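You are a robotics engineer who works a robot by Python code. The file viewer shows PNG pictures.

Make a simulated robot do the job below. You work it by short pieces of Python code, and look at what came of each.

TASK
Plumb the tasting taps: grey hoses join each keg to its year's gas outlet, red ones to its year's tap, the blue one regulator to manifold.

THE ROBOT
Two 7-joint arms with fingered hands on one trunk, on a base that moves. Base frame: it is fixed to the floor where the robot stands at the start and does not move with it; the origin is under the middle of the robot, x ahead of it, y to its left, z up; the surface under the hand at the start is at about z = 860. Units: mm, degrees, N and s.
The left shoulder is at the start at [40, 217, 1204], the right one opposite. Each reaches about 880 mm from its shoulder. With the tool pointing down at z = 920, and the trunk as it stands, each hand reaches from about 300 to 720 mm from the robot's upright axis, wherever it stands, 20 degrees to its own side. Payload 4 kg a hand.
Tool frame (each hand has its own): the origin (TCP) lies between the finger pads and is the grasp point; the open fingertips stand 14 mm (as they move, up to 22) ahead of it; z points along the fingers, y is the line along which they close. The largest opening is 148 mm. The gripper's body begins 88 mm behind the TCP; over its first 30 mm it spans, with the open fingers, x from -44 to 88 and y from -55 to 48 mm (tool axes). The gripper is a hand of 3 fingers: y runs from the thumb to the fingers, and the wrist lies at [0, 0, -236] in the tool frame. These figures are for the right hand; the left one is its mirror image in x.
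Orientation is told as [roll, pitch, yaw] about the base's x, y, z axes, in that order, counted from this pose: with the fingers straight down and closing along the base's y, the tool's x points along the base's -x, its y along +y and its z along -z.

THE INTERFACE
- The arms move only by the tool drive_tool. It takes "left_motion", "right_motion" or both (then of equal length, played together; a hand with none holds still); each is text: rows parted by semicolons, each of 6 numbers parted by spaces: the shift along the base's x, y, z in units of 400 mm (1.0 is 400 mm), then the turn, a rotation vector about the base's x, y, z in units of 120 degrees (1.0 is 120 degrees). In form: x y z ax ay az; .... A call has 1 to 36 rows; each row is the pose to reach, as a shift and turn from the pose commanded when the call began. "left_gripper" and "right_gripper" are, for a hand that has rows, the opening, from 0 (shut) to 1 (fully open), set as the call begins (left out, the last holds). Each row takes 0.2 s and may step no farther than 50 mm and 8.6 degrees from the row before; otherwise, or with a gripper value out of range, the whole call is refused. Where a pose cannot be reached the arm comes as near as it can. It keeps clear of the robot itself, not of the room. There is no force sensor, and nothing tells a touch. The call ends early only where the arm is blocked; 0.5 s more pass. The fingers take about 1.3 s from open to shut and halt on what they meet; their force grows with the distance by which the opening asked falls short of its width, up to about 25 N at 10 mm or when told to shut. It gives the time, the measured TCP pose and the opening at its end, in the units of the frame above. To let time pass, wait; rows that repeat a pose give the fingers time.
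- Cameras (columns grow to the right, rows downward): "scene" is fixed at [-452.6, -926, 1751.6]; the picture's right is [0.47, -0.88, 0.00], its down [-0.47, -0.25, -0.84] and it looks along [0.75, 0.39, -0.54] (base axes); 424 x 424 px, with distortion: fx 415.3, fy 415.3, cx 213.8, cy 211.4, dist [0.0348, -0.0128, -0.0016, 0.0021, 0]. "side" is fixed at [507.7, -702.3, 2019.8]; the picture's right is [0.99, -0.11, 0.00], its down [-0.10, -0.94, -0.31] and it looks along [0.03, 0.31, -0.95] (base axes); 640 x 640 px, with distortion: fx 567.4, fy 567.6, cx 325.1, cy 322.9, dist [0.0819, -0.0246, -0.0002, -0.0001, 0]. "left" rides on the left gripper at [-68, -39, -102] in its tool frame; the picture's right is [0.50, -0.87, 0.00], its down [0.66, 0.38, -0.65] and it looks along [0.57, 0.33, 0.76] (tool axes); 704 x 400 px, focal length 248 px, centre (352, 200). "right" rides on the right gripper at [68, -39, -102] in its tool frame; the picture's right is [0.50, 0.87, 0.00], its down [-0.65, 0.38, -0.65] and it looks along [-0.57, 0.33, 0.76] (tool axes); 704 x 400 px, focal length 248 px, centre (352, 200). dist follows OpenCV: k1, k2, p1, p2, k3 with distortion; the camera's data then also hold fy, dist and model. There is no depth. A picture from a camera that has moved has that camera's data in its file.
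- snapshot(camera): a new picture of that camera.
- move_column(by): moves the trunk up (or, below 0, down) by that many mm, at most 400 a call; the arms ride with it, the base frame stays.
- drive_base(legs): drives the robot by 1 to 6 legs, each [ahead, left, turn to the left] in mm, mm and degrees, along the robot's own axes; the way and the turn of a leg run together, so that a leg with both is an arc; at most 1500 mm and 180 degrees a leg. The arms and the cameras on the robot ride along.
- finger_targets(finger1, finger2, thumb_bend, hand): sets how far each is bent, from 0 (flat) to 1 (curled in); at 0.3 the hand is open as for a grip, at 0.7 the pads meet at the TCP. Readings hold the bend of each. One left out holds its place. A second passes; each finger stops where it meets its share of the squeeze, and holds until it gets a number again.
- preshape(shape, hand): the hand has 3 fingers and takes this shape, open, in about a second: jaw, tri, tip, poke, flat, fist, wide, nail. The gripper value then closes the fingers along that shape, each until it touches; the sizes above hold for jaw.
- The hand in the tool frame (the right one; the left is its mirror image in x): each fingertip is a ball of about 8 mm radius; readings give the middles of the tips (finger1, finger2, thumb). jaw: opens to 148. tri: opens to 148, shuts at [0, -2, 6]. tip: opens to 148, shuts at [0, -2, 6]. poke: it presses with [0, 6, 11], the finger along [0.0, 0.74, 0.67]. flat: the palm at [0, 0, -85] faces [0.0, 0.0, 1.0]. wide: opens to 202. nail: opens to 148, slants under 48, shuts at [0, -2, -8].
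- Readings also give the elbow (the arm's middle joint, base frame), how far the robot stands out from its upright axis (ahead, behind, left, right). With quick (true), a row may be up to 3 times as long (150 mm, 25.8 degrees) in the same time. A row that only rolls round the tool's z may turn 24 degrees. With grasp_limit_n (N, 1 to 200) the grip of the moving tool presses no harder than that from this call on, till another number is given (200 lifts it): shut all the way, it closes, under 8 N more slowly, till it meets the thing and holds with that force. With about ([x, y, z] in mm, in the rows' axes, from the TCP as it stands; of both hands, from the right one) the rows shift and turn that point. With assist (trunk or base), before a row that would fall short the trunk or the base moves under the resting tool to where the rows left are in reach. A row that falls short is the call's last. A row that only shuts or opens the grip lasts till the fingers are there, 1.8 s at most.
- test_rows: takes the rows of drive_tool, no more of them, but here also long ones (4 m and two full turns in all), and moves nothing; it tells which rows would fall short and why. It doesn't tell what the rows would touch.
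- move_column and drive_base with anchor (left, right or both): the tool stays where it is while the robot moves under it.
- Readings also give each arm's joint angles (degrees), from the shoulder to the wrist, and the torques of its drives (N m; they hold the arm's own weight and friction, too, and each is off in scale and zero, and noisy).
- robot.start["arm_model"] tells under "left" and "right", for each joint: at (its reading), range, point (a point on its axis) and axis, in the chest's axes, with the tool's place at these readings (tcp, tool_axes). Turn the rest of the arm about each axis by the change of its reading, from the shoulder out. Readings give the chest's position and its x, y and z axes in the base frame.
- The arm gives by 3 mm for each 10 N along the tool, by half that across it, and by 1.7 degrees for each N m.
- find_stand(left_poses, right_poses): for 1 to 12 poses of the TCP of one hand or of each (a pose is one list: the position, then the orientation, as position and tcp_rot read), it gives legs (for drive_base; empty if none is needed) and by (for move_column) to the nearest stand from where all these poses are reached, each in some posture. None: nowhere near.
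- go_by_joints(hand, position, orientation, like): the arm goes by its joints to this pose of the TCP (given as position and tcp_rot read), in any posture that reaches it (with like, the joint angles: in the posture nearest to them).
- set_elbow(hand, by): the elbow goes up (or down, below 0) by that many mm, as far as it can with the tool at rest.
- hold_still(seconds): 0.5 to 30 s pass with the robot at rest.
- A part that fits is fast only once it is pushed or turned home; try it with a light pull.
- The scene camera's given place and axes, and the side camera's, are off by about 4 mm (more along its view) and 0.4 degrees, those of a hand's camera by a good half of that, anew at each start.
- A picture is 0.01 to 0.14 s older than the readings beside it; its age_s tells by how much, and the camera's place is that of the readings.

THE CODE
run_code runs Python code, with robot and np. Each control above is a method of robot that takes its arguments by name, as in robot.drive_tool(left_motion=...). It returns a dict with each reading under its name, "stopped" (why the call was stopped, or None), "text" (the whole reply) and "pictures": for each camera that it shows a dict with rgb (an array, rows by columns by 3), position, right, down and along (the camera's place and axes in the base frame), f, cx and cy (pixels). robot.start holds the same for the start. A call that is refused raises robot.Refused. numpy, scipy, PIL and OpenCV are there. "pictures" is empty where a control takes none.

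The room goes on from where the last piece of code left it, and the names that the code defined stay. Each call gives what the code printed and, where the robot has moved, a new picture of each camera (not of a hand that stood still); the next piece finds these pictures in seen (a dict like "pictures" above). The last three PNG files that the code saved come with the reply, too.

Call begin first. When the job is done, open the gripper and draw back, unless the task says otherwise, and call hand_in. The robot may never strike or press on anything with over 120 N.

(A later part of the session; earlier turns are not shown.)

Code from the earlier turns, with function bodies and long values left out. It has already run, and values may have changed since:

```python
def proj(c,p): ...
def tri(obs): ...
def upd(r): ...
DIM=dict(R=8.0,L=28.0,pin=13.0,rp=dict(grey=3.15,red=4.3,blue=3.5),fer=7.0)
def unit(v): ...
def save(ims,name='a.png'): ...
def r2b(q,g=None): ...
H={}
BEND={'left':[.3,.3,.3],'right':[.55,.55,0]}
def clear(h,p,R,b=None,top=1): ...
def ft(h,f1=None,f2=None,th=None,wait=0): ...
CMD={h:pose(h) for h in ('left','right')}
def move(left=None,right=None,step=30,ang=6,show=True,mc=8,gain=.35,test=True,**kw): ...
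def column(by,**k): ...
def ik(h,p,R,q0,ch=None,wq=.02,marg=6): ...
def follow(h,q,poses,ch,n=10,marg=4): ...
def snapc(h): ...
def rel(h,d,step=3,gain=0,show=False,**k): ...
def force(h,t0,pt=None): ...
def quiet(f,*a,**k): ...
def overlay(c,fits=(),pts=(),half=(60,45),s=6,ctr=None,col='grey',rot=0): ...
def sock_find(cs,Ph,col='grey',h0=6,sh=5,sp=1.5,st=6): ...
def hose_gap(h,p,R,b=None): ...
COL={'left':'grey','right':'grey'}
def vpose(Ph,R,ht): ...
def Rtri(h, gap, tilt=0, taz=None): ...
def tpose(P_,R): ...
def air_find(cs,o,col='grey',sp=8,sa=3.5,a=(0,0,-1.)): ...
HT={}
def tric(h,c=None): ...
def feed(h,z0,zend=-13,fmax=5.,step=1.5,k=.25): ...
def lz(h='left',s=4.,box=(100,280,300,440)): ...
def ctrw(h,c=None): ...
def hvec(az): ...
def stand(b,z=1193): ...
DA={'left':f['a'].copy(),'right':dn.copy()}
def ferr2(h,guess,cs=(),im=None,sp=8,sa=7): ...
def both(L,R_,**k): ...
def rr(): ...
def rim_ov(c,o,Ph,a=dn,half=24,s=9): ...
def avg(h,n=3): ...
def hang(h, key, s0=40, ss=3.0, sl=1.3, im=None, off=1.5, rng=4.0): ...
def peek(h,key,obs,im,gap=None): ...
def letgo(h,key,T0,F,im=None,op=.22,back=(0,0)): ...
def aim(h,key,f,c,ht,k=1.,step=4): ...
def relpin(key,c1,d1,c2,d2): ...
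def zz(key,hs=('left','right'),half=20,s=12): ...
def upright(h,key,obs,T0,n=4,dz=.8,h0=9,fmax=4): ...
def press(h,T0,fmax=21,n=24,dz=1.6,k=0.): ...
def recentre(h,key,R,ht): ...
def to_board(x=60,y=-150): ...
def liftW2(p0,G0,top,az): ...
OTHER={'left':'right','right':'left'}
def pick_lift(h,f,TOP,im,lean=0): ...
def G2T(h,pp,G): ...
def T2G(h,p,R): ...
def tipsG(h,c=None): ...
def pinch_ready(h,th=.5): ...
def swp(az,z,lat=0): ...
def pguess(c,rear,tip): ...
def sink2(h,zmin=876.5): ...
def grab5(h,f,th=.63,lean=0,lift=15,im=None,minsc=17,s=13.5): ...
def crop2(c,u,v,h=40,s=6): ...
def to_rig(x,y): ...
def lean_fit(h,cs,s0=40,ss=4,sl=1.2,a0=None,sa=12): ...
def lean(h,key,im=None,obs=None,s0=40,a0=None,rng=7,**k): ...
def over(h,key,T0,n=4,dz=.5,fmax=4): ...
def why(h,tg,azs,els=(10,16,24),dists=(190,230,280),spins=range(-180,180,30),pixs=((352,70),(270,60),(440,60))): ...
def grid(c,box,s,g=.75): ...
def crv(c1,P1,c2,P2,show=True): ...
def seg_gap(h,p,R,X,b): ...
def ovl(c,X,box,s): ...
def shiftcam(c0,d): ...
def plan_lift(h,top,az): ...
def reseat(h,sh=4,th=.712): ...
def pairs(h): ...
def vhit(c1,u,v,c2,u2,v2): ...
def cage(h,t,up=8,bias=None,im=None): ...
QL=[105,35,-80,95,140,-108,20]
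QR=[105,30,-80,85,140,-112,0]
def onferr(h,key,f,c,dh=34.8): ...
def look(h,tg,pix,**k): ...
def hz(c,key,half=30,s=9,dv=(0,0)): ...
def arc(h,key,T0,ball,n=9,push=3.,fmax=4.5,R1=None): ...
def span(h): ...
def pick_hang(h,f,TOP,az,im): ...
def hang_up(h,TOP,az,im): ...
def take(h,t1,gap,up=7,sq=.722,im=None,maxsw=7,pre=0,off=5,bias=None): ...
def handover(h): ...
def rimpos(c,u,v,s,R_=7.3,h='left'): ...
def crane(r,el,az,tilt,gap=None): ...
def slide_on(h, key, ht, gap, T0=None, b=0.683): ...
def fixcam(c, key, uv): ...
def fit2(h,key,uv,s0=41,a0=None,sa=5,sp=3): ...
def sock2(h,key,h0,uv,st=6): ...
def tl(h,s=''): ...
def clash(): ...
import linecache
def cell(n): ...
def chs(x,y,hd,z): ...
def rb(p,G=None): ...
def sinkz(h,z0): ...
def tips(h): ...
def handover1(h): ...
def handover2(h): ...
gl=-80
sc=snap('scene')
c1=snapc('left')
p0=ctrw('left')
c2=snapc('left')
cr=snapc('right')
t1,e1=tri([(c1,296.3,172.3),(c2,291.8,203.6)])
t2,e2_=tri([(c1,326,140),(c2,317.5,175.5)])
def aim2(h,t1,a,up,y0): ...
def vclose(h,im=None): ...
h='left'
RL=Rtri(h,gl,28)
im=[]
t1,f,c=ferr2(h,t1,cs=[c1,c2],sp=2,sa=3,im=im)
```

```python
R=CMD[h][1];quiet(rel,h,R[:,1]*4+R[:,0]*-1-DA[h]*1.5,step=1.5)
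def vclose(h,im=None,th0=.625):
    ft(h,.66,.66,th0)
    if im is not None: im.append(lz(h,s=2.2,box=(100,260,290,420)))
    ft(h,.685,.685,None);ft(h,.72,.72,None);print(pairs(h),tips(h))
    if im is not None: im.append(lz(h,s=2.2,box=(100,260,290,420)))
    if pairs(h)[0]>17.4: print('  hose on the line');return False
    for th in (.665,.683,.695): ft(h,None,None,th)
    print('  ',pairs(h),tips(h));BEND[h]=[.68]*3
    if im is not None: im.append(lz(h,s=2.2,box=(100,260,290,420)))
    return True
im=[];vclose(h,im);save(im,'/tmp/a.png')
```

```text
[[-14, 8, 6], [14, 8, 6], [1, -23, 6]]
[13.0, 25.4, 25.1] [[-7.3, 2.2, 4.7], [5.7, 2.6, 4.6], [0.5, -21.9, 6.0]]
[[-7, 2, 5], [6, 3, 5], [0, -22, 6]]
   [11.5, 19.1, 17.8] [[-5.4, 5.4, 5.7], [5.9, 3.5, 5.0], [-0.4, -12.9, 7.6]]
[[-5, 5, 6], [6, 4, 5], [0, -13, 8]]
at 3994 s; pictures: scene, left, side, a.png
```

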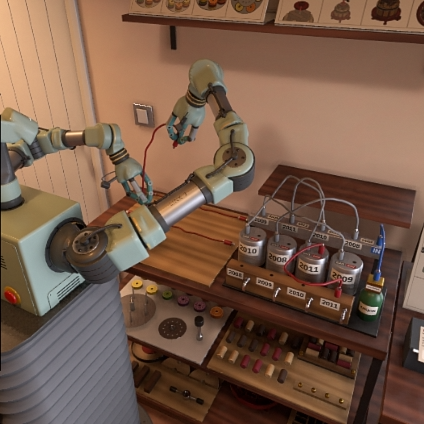

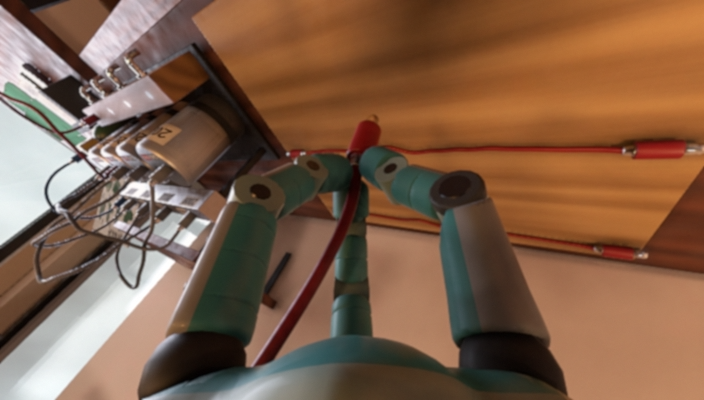

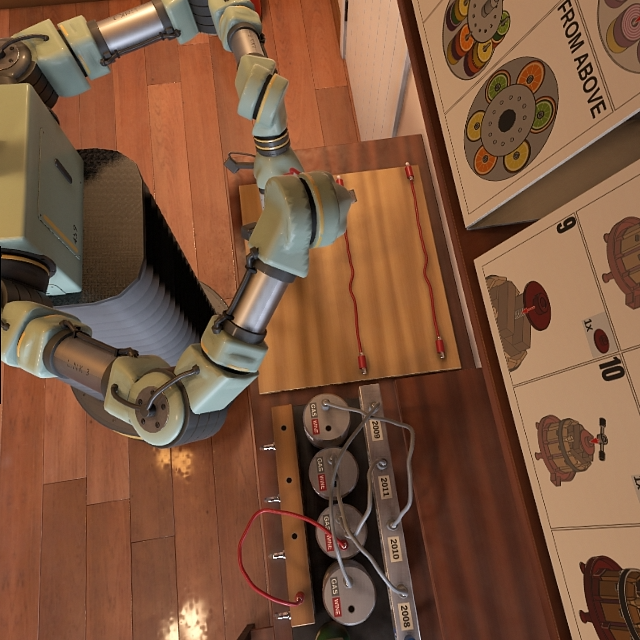

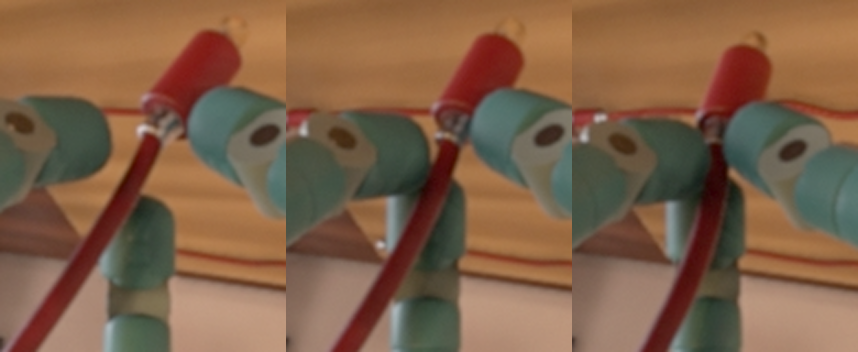

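```python
ft(h,.70,.70,None);print(pairs(h),tips(h));ft(h,None,None,.705);print(pairs(h),tips(h));im=[lz(h,s=3,box=(100,260,290,420))]
ft(h,.715,.715,None);print(pairs(h),tips(h));im.append(lz(h,s=3,box=(100,260,290,420)));save(im,'/tmp/a.png')
```

```text
[14.4, 20.5, 18.9] [[-7.1, 6.7, 6.8], [7.1, 4.7, 5.7], [-0.2, -12.6, 7.7]]
[14.4, 21.5, 19.6] [[-7.1, 6.7, 6.8], [7.1, 4.7, 5.7], [0.1, -13.6, 6.9]]
[[-7, 7, 7], [7, 5, 6], [0, -14, 7]]
[14.5, 21.5, 18.7] [[-7.1, 6.7, 6.8], [7.1, 3.7, 6.2], [0.1, -13.6, 6.9]]
[[-7, 7, 7], [7, 4, 6], [0, -14, 7]]
at 3997 s; pictures: scene, side, a.png
```

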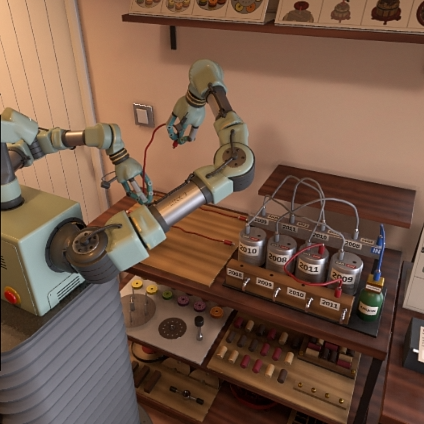

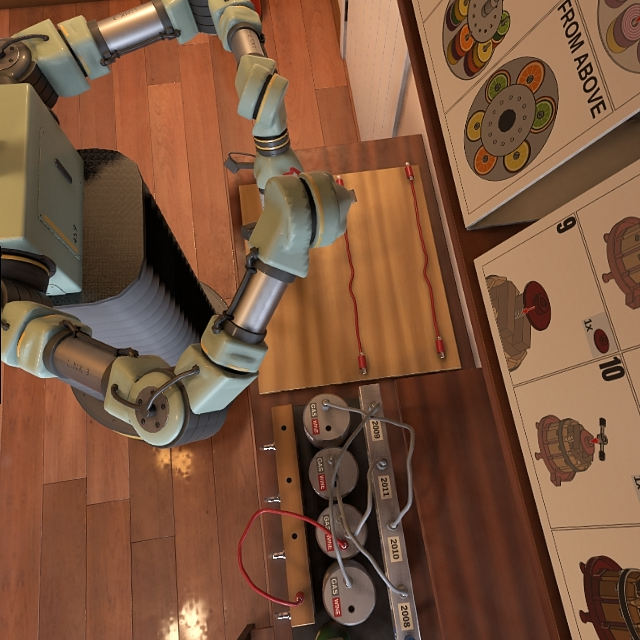

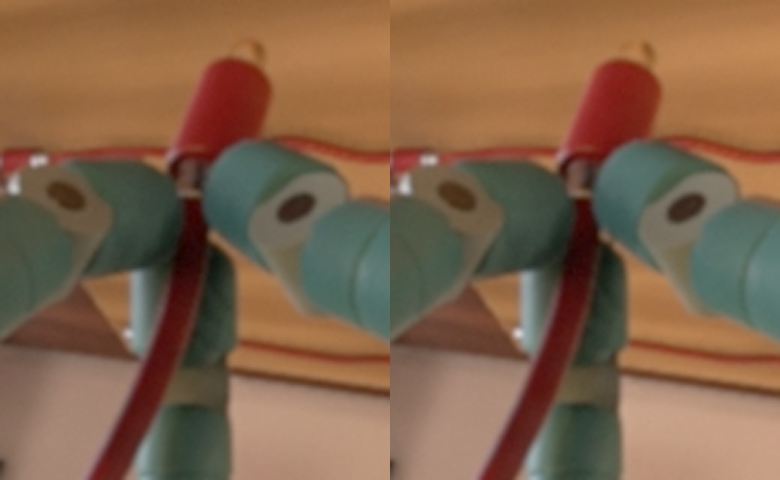

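```python
ks=sorted([k for k in linecache.cache if k.startswith('code')],key=lambda k:int(k[4:]))
cs_=[int(k[4:]) for k in ks if "'T4'" in ''.join(linecache.cache[k][2]) and int(k[4:])>300];print(cs_)
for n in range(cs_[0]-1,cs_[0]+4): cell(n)
```

```text
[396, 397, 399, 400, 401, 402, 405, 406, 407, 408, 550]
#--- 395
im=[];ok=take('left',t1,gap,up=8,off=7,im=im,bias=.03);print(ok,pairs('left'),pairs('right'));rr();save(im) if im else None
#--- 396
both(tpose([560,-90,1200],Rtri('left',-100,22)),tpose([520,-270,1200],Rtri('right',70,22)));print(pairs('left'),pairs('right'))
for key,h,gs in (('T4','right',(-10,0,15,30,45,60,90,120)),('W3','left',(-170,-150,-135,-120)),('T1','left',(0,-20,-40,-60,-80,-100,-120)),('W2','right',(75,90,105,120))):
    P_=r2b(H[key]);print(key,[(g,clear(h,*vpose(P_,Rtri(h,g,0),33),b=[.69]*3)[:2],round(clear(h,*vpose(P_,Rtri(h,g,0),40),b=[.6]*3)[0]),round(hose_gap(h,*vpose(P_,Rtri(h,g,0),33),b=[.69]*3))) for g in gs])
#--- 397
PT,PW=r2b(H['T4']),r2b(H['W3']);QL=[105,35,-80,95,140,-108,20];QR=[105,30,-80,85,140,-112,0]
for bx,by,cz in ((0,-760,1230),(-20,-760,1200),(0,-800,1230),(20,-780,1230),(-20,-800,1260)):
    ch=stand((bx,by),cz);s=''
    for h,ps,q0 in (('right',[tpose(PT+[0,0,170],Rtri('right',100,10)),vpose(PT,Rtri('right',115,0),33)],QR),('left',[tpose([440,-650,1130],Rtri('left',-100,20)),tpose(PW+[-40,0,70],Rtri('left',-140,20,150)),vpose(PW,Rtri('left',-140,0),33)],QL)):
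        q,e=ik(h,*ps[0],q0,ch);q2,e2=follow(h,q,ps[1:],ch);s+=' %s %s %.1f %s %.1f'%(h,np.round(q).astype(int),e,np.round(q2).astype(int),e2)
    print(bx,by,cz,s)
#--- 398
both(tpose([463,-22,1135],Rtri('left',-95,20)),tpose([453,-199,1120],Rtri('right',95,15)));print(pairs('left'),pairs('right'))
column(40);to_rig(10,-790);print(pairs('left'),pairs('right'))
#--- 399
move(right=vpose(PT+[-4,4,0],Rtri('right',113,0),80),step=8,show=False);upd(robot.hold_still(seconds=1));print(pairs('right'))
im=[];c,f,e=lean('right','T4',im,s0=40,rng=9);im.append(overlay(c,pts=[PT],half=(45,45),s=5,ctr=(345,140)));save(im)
at 3997 s; pictures: none, as the robot has not moved
```

```python
PT,PW=r2b(H['T1']),r2b(H['W2'])
for bx,by,cz in ((0,-640,1230),(-20,-660,1230),(10,-620,1230)):
    ch=stand((bx,by),cz);s=''
    for h,ps,q0 in (('left',[tpose(PT+[0,20,170],Rtri('left',-100,15)),vpose(PT,Rtri('left',-117,0),33)],QL),('right',[tpose([445,-700,1140],Rtri('right',95,20)),tpose(PW+[-40,0,70],Rtri('right',105,22,195)),vpose(PW,Rtri('right',105,10,190),33)],QR)):
        q,e=ik(h,*ps[0],q0,ch);q2,e2=follow(h,q,ps[1:],ch);s+=' %s %s %.1f %s %.1f'%(h,np.round(q).astype(int),e,np.round(q2).astype(int),e2)
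    print(bx,by,cz,s)
print([(g,clear('left',*vpose(PT,Rtri('left',g,0),33),b=[.69]*3)) for g in (-90,-105,-117,-130)])
print([(g,tl_,clear('right',*vpose(PW,Rtri('right',g,tl_,190),33),b=[.69]*3),round(hose_gap('right',*vpose(PW,Rtri('right',g,tl_,190),33),b=[.69]*3))) for g in (95,105,120) for tl_ in (10,25)])
both(tpose([530,-80,1160],Rtri('left',-95,24)),tpose([520,-260,1200],Rtri('right',78,24)),step=10);print(pairs('left'),pairs('right'))
both(tpose([445,-30,1100],Rtri('left',-100,18)),tpose([440,-215,1120],Rtri('right',92,18)),step=10);print(pairs('left'),pairs('right'))
```

```text
0 -640 1230  left [  97   38  -79  108  143 -110    8] 0.0 [  85   28  -86  110  124 -114    2] 0.0 right [ 101   34  -80  105  142 -101   11] 0.0 [  95   16  -88   93  120 -108    6] 0.0
-20 -660 1230  left [  97   39  -78  103  144 -112    4] 0.0 [  84   30  -84  107  124 -116   -2] 0.0 right [ 100   30  -80  100  141 -102    9] 0.0 [  94   12  -88   86  120 -108    3] 0.0
10 -620 1230  left [  98   36  -79  110  142 -108   11] 0.0 [  85   26  -87  111  124 -113    5] 0.0 right [ 101   37  -80  108  143 -102   11] 0.0 [  95   20  -88   98  120 -108    7] 0.0
[(-90, (0.6, 'keg', 'f2_1')), (-105, (9.4, 'keg', 'f2_1')), (-117, (17.3, 'keg', 'f2_1')), (-130, (10.1, 'keg', 'f3_1'))]
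[(95, 10, (12.7, 'plugG3', 'f3_1'), -16), (95, 25, (11.7, 'plugG3', 'f3_1'), -11), (105, 10, (13.9, 'plugG3', 'f3_1'), -17), (105, 25, (12.9, 'plugG3', 'f3_1'), -8), (120, 10, (9.7, 'plugG2', 'f2_2'), -13), (120, 25, (10.9, 'plugG2', 'f2_2'), -12)]
[14.5, 21.5, 18.7] [16.6, 17.2, 17.0]
[14.5, 21.5, 18.7] [16.6, 17.2, 17.0]
at 4005 s; pictures: scene, right, left, side
```

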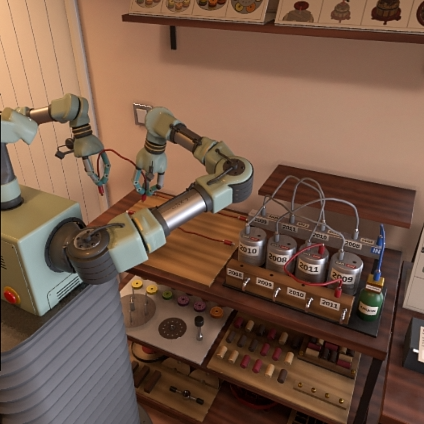

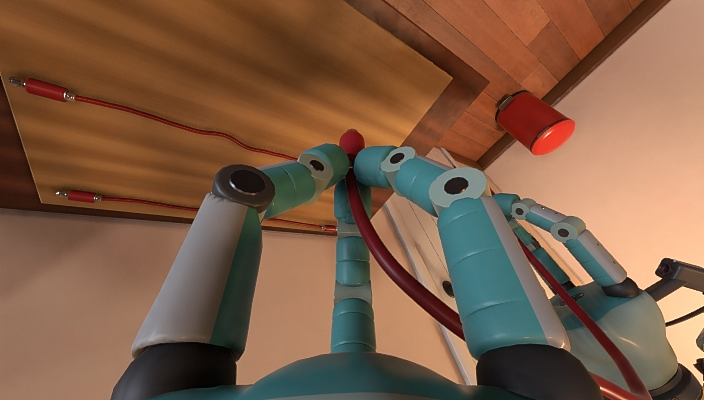

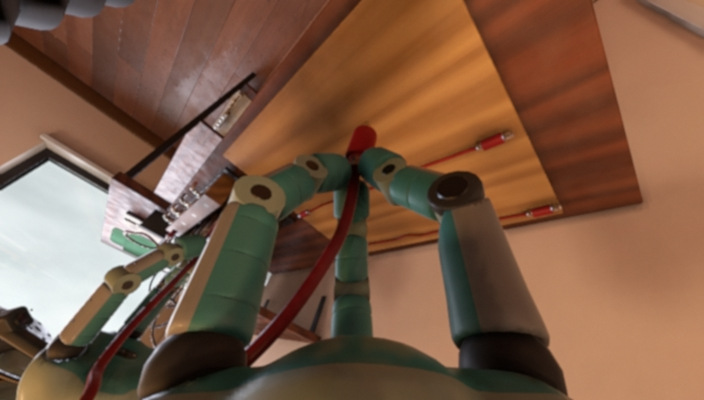

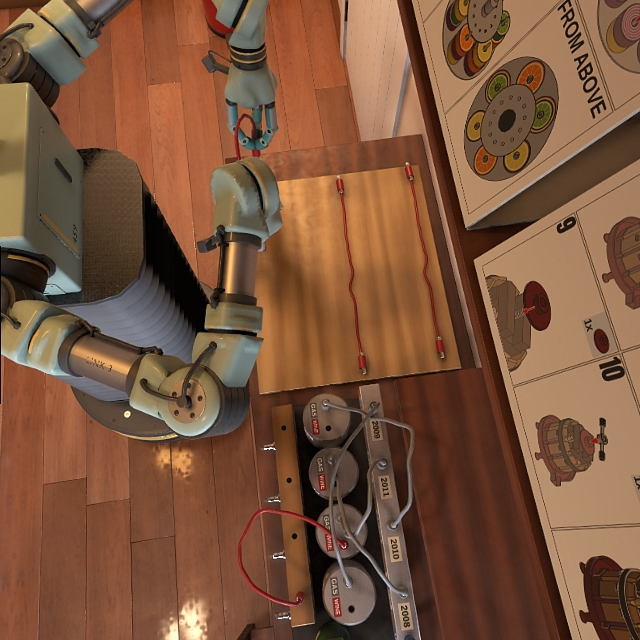

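```python
column(40);to_rig(0,-645);print(pairs('left'),pairs('right'),ctrw('left'),ctrw('right'))
RT=Rtri('left',-117,0)
both(tpose(PT+[-5,5,130],RT),tpose([440,-715,1130],Rtri('right',92,18)),step=8)
move(left=tpose(PT+[-3,0,78],RT),step=6,show=False);upd(robot.hold_still(seconds=1));print(pairs('left'),pairs('right'))
DIM['R']=7.4;im=[];c,f,e=lean('left','T1',im,s0=38,rng=9);cr=avg('right');im.append(hz(cr,'T1',half=40,s=6,dv=(15,10)));im.append(hz(c,'T1',half=35,s=7));save(im,'/tmp/a.png')
```

```text
chest [16.9, -150.3, 1229.5] None
base [-113.2, -156.4, 0.6] None
base [-106.0, -647.4, 0.6] None
  left [ 327. -526. 1141.] r [ 9.8  8.  13.6] [101, 41, -78, 109, 148, -109, 7]
  right [ 322. -710. 1160.] r [9.2 9.1 9.8] [104, 34, -78, 110, 145, -105, 21]
base [0.8, -647.8, 0.2] None
  left [ 437. -527. 1141.] r [ 9.8  8.  13.6] [101, 41, -78, 109, 148, -109, 7]
  right [ 429. -714. 1160.] r [9.2 9.1 9.8] [104, 34, -78, 110, 145, -105, 21]
[('left', (114.1, 'plugG1', 'f3_2')), ('right', (138.3, 'plugG3', 'f3_2'))]
[14.5, 21.5, 18.7] [14.5, 16.8, 17.6] [ 437.06 -527.31 1140.89] [ 429.36 -713.66 1160.39]
[14.5, 19.9, 17.2] [14.5, 16.8, 17.6]
no holes
   T1 rim-tip [ 0.7 15.5 27.6] tip [ 0.1 16.6 28. ] a [ 0.05  0.32 -0.95] s 37.9 lat [-0.2 -0.2 -0.1] sc 28.7 holes [None]
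  hole px [413.2 116.9]
  hole px [353.4 120.5]
at 4027 s; pictures: scene, right, left, side, a.png
```

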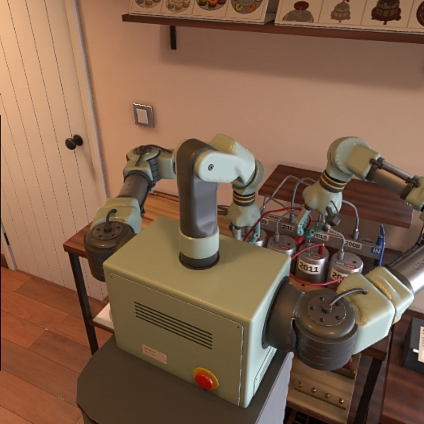

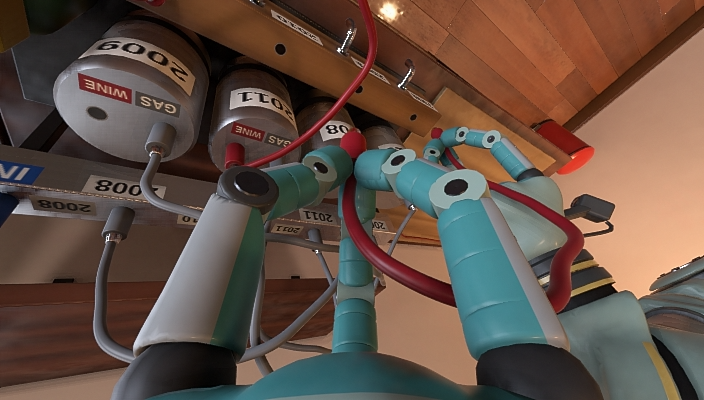

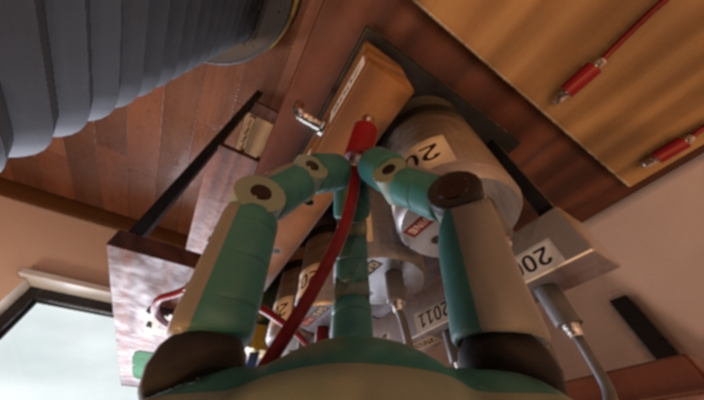

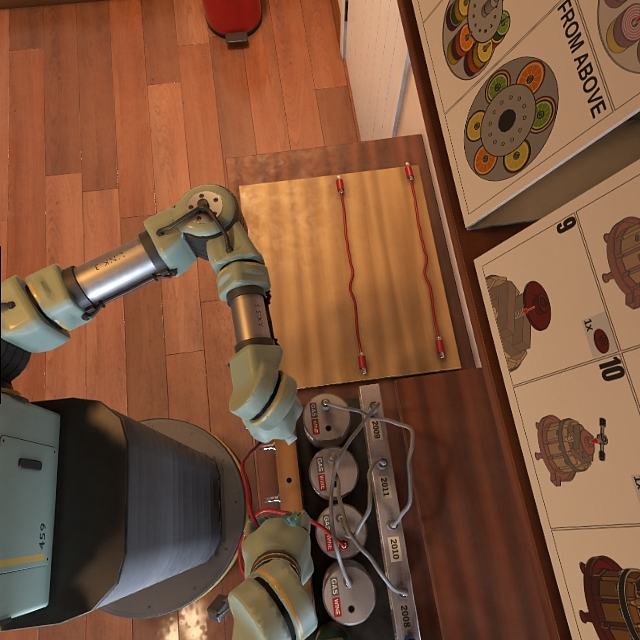

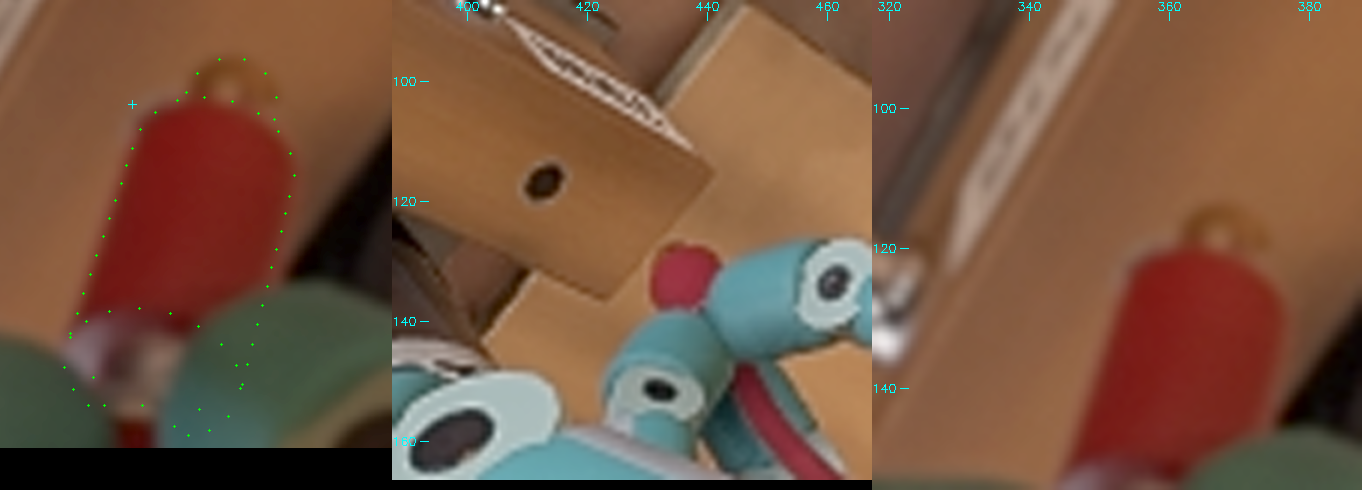

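```python
m=ctrw('left',c);ball=f['o']+f['a']*8.7;bt=c['tR'].T@(ball-m);at=c['tR'].T@f['a']
for tl_,tz in ((14,85),(14,100),(10,100)): 
    R=Rtri('left',-117,tl_,tz);print(R@at,clear('left',*tpose(PT+[0,0,-8]-R@bt,R),b=[.69]*3))
RT=Rtri('left',-117,14,92)
move(left=tpose(PT+[0,-1,22]-RT@bt,RT),step=4,ang=2,show=False);upd(robot.hold_still(seconds=.5))
c=avg('left');cr=avg('right');print(c.get('nh'),c.get('d'),pairs('left'))
save([hz(cr,'T1',half=28,s=9,dv=(10,8)),hz(c,'T1',half=28,s=9,dv=(0,12))],'/tmp/a.png')
```

```text
[ 0.03  0.08 -1.  ] (18.1, 'keg', 'f2_1')
[ 0.09  0.08 -0.99] (22.9, 'keg', 'f2_1')
[ 0.08  0.15 -0.99] (21.0, 'keg', 'f3_1')
1 [-5.6   0.62 -2.15] [14.5, 19.9, 17.2]
  hole px [413.  116.8]
  hole px [375.4 108.2]
at 4034 s; pictures: scene, left, side, a.png
```

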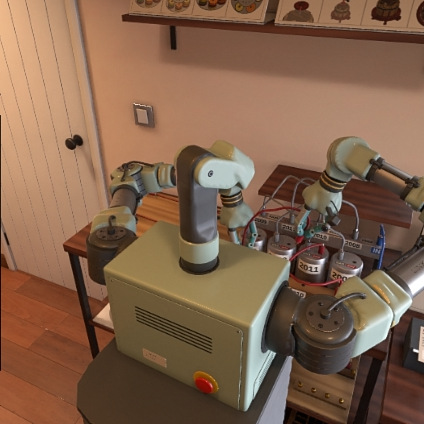

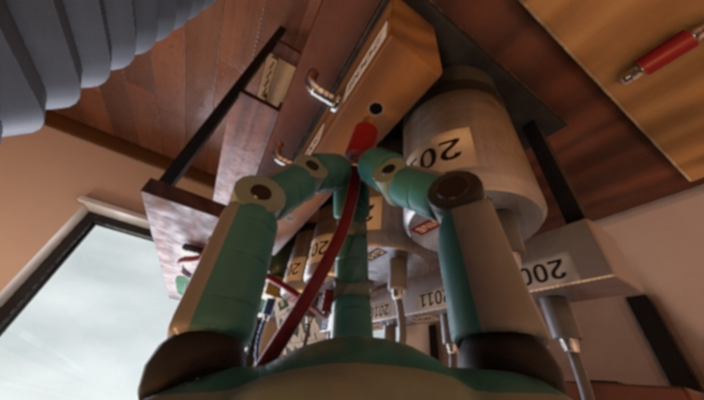

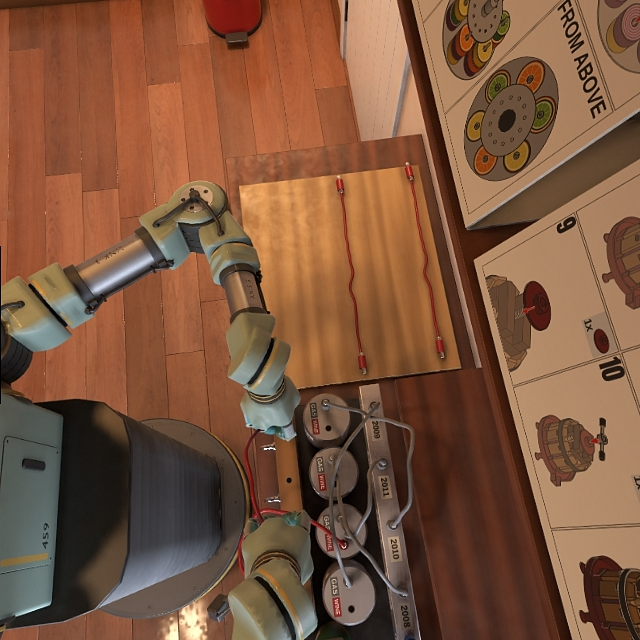

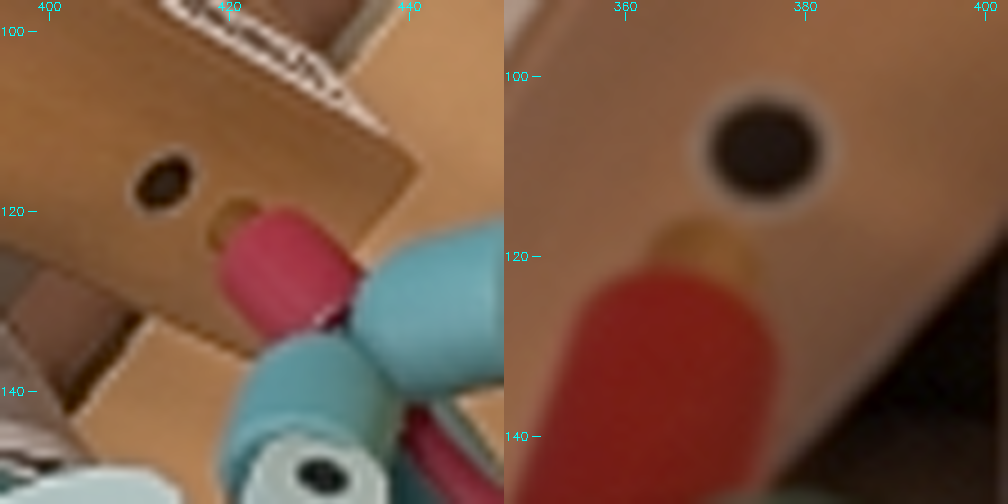

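```python
b=relpin('T1',c,np.array([-7.1,13.3]),cr,np.array([8.3,5.2]))
quiet(rel,'left',[-b[0],-b[1],8-b[2]],step=2);upd(robot.hold_still(seconds=.5))
c=avg('left');cr=avg('right');print(c.get('nh'),c.get('d'),pairs('left'))
save([hz(cr,'T1',half=20,s=13,dv=(5,4)),hz(c,'T1',half=22,s=12,dv=(0,8))],'/tmp/a.png')
```

```text
ball [-4.2  0.2 19.5] [0.1 0.1]
1 [-5.86  0.69 -2.31] [14.5, 19.9, 17.2]
  hole px [413.  116.8]
  hole px [370.7 113.8]
at 4039 s; pictures: scene, left, side, a.png
```

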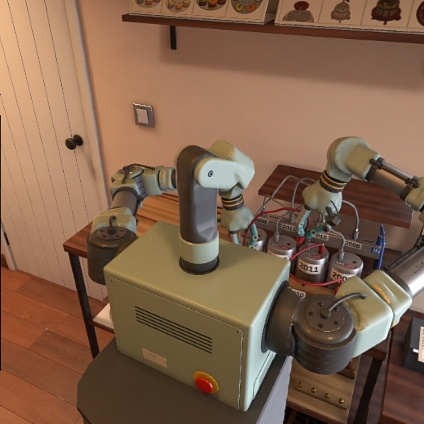

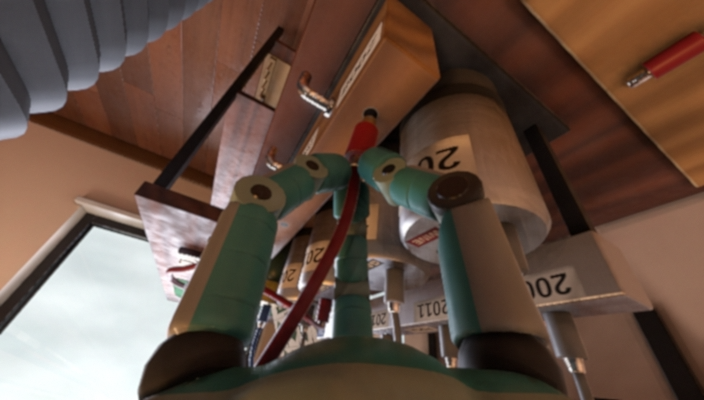

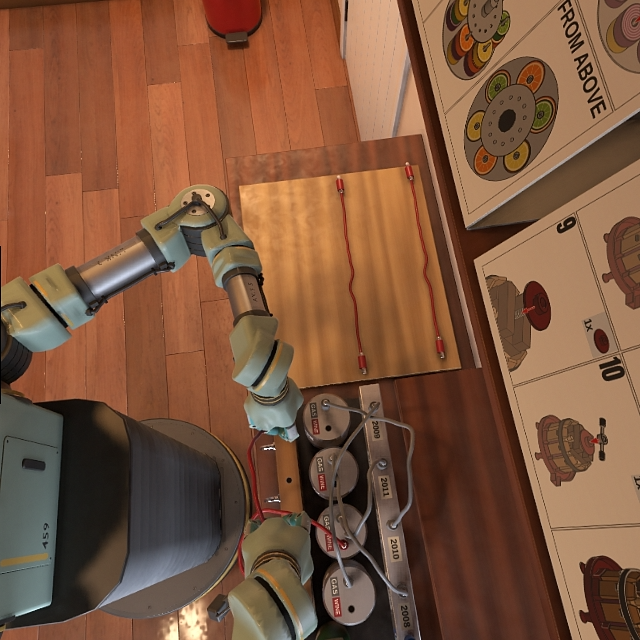

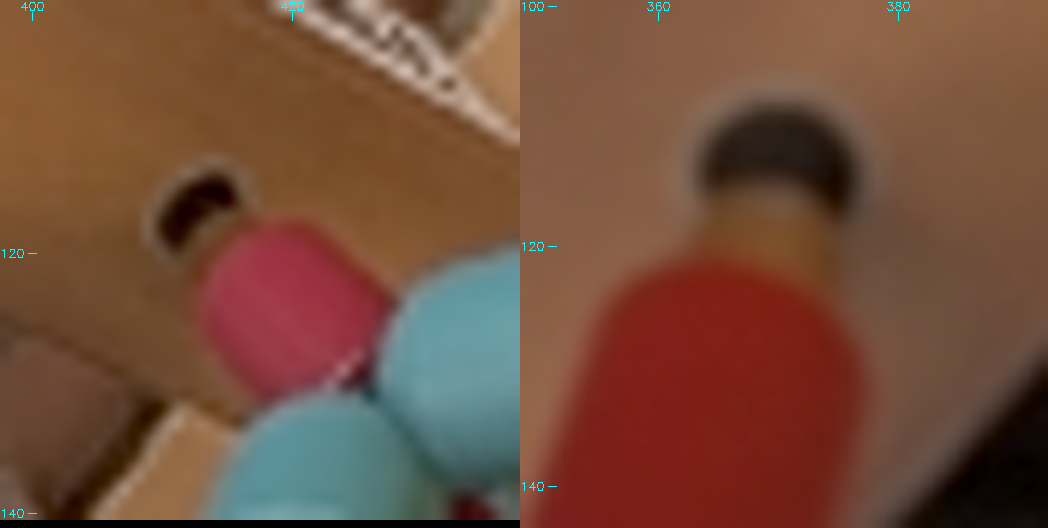

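```python
b=relpin('T1',c,np.array([-1.3,7]),cr,np.array([3.0,2.8]))
quiet(rel,'left',[-b[0],-b[1],0])
HT['left']['ot']=bt+[0,0,6]
z,F,T0=feed('left',b[2]-4.3,zend=-7,fmax=3,k=0)
c,f,top,ctr,im=sock2('left','T1',7,None,st=7);save(im,'/tmp/a.png')
```

```text
ball [-0.6  0.2  8.4] [0.2 0.2]
[(np.float64(2.6), [-0.4, 0.5, 1.0]), (np.float64(1.1), [-0.3, 0.2, 0.7]), (np.float64(-0.4), [-0.4, 0.4, 0.7]), (np.float64(-1.9), [-0.1, 0.2, 0.3]), (np.float64(-3.4), [-0.2, 0.2, 0.5]), (np.float64(-4.9), [-0.2, 0.2, 2.0]), (np.float64(-6.4), [0.4, 0.4, 2.6]), (np.float64(-7.0), [0.0, -0.2, 3.1])]
no holes
   T1 gap 9.9 a [-0.22  0.25 -0.94] sc 21 top [  9.3 -10.8  41.1] grip [ 2.2 -7.3 46.3] [16.6, 19.1, 15.4]
at 4045 s; pictures: scene, left, side, a.png
```

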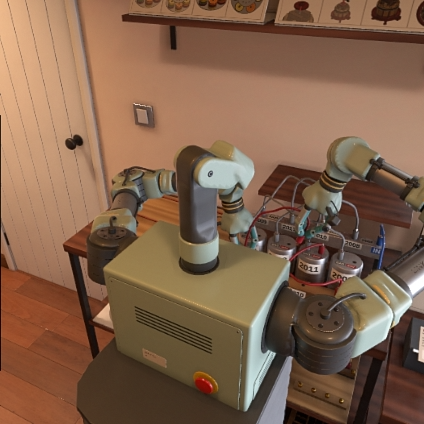

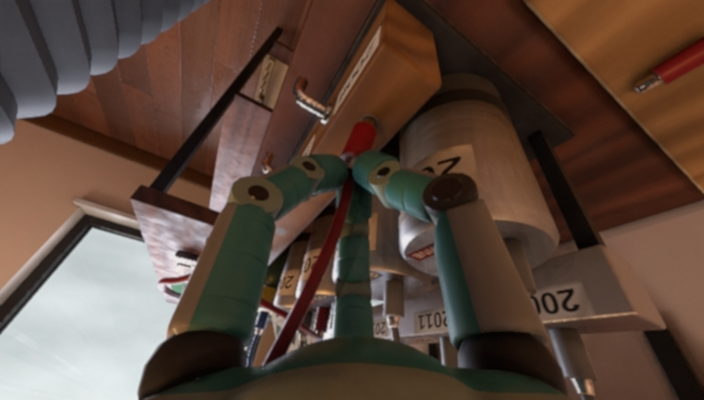

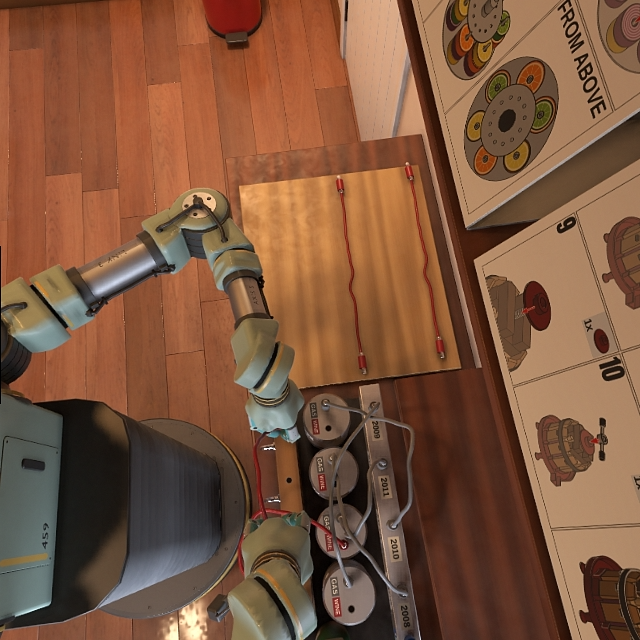

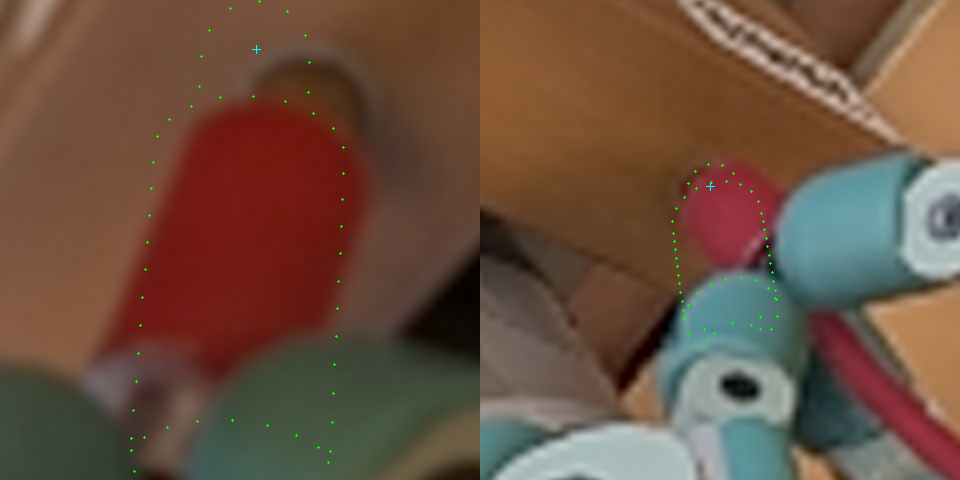

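```python
def avgd(h,d,n=2):
    cs=[snapc(h) for i in range(n)];c=dict(cs[-1]);c['rgb']=np.mean([x['rgb'] for x in cs],0).astype(np.uint8);c['position']=np.array(c['position'])+d;c['tp']=c['tp']+d;c['d']=np.array(d);return c
def sock3(h,key,h0,d,co=None,st=6,uv=None,a0=None):
    Ph=r2b(H[key]);c=avgd(h,d) if d is not None else avg(h,2);co=avg(OTHER[h],2) if co is None else avgd(OTHER[h],co)
    if uv is not None: co=fixcam(co,key,uv)
    f=sock_find([c,co],Ph,COL[h],h0=h0,sh=3,sp=.5,st=st)
    ctr=c['tp']+c['tR']@tric(h,c)-Ph;top=f['o']-f['a']*33.7-Ph
    print('  ',key,'gap %.1f'%f['h'],'a',f['a'].round(2),'sc %.0f'%f['sc'],'top',top.round(1),'grip',ctr.round(1),pairs(h))
    return c,f,top,ctr,[overlay(c,[f],pts=[Ph],half=(30,34),s=8,col=COL[h]),overlay(co,[f],pts=[Ph],half=(24,24),s=10,col=COL[h])]
dL=np.array([-5.86,.69,-2.31]);dR=cr['d'];print(dR)
c,f,top,ctr,im=sock3('left','T1',9,dL,dR,st=10);save(im,'/tmp/a.png')
```

```text
[-2.93 -0.71  0.83]
   T1 gap 6.7 a [ 0.11  0.5  -0.86] sc 27 top [ -4.  -19.7  34.8] grip [-3.4 -6.3 44.1] [16.6, 19.1, 15.4]
at 4045 s; pictures: a.png
```

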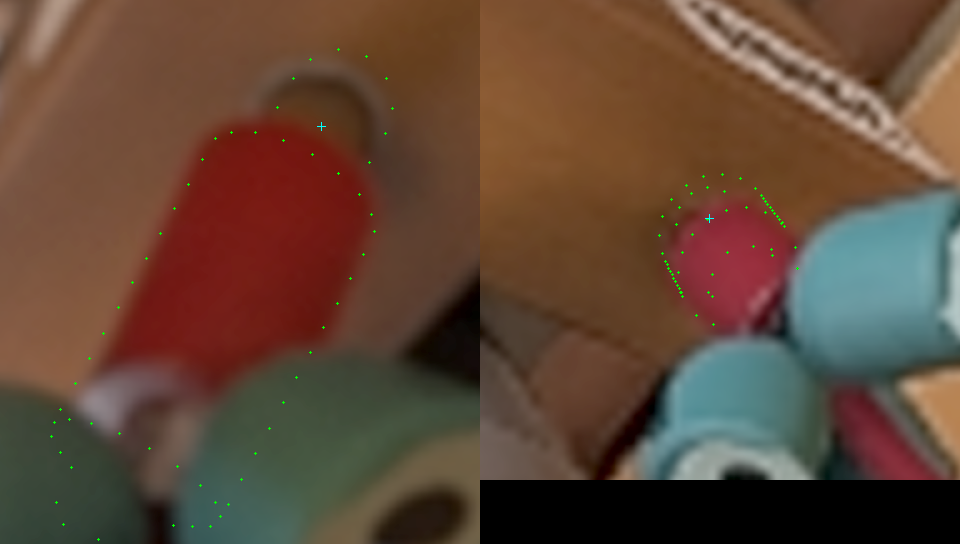

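```python
log=[]
for i in range(5):
    quiet(rel,'left',np.array([4,8.5,0])/5+[0,0,.1]);log.append(force('left',T0).round(1).tolist())
print(log)
c,f,top,ctr,im=sock3('left','T1',8,dL,dR,st=7);save(im,'/tmp/a.png')
```

```text
[[-0.5, -0.3, 2.1], [-0.2, -0.5, 2.8], [-0.1, -0.7, 1.1], [0.1, -0.8, 1.0], [-0.2, -0.3, 1.8]]
   T1 gap 6.8 a [ 0.05 -0.06 -1.  ] sc 24 top [-1.1  2.6 40.3] grip [ 0.4  3.4 44.2] [14.9, 18.8, 15.0]
at 4049 s; pictures: scene, left, side, a.png
```

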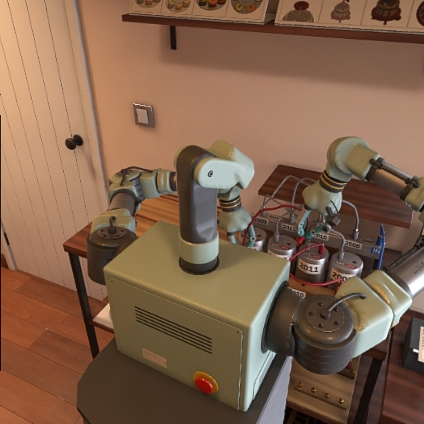

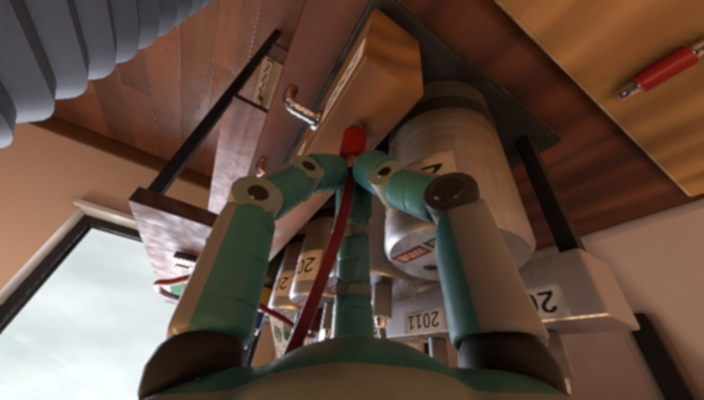

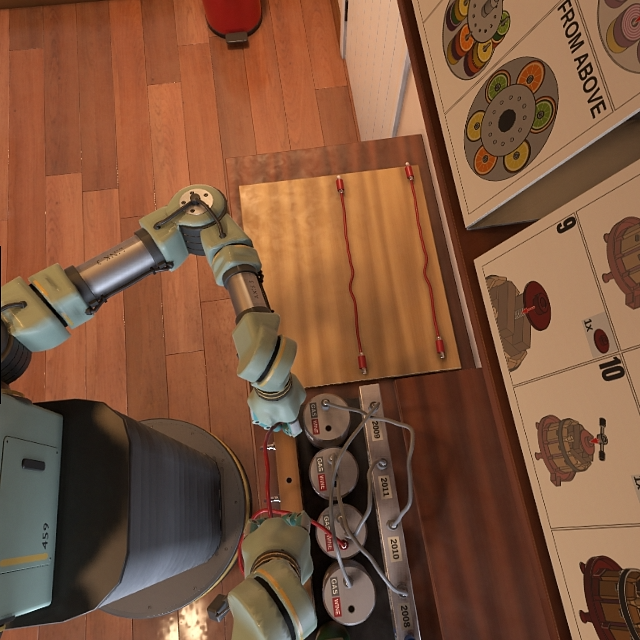

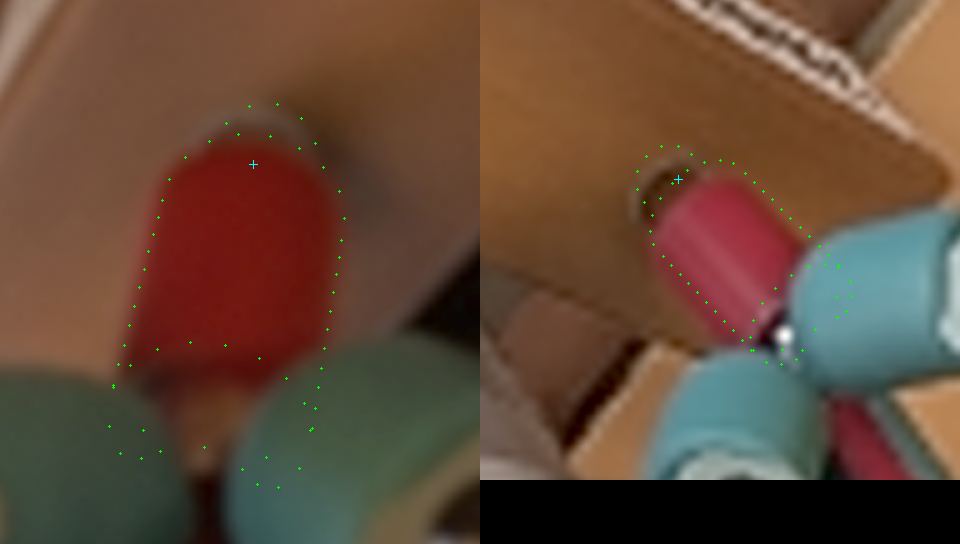

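```python
quiet(rel,'left',[.5,-1,0])
F=press('left',T0,fmax=10,dz=1.2)
c,f,top,ctr,im=sock3('left','T1',6,dL,dR,st=7);save(im,'/tmp/a.png')
```

```text
press [2.4, 3.1, 3.3, 4.2, 4.8, 7.2, 7.0, 9.3, 10.0] lat [-1.2 -0.1]
   T1 gap 4.8 a [ 0.14 -0.02 -0.99] sc 23 top [-4.3  1.1 38.1] grip [ 2.1  1.6 39.8] [13.3, 17.5, 16.6]
at 4055 s; pictures: scene, left, side, a.png
```

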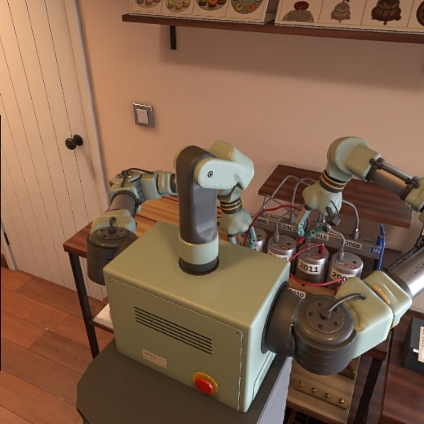

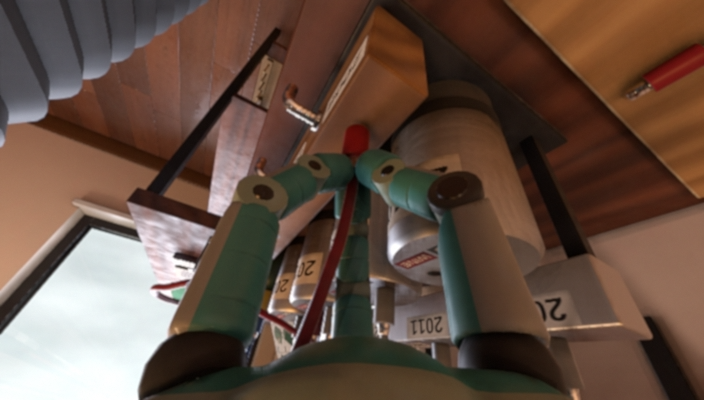

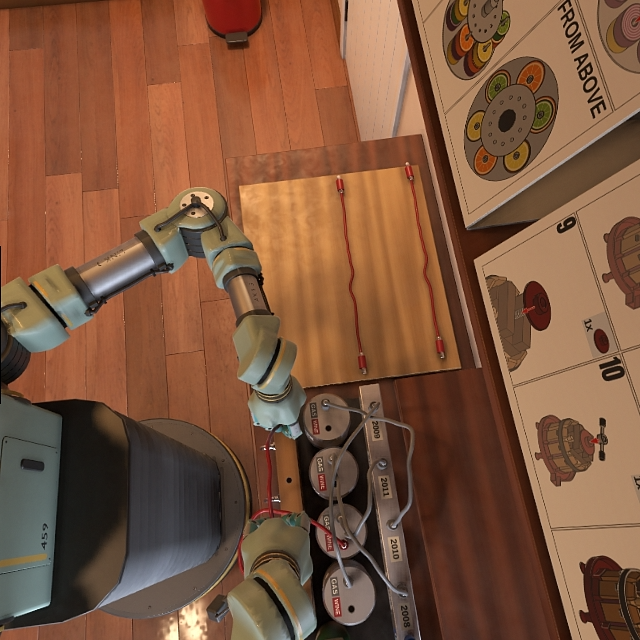

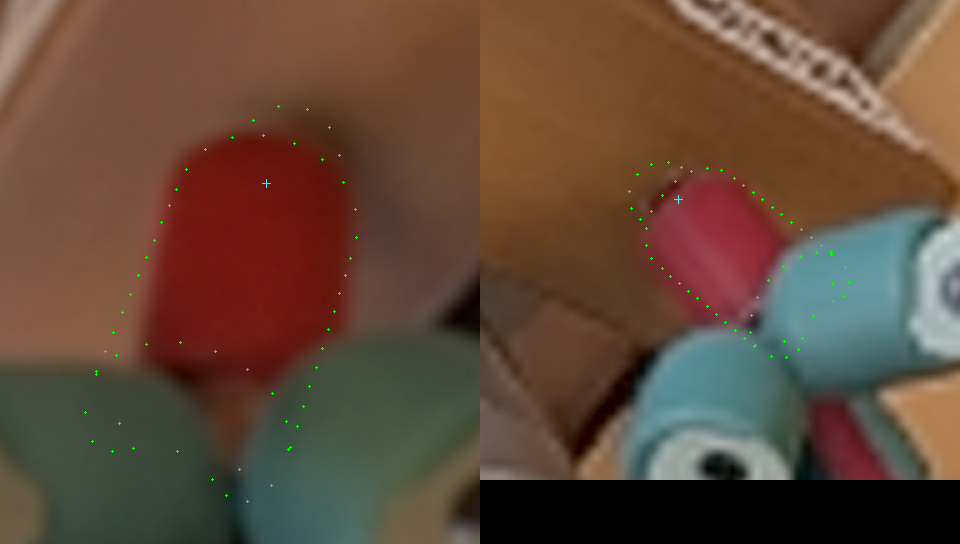

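```python
F=press('left',T0,fmax=25,dz=1.5)
c,f,top,ctr,im=sock3('left','T1',1,dL,dR,st=5);save(im,'/tmp/a.png')
```

```text
press [9.0, 9.0, 10.6, 13.4, 13.8, 16.2, 18.8, 23.5, 24.8, 27.2] lat [-3.3  1.2]
   T1 gap -0.3 a [ 0.1   0.11 -0.99] sc 22 top [-2.8 -3.5 33. ] grip [ 2.8 -0.3 34.9] [13.7, 17.3, 16.5]
at 4060 s; pictures: scene, left, side, a.png
```

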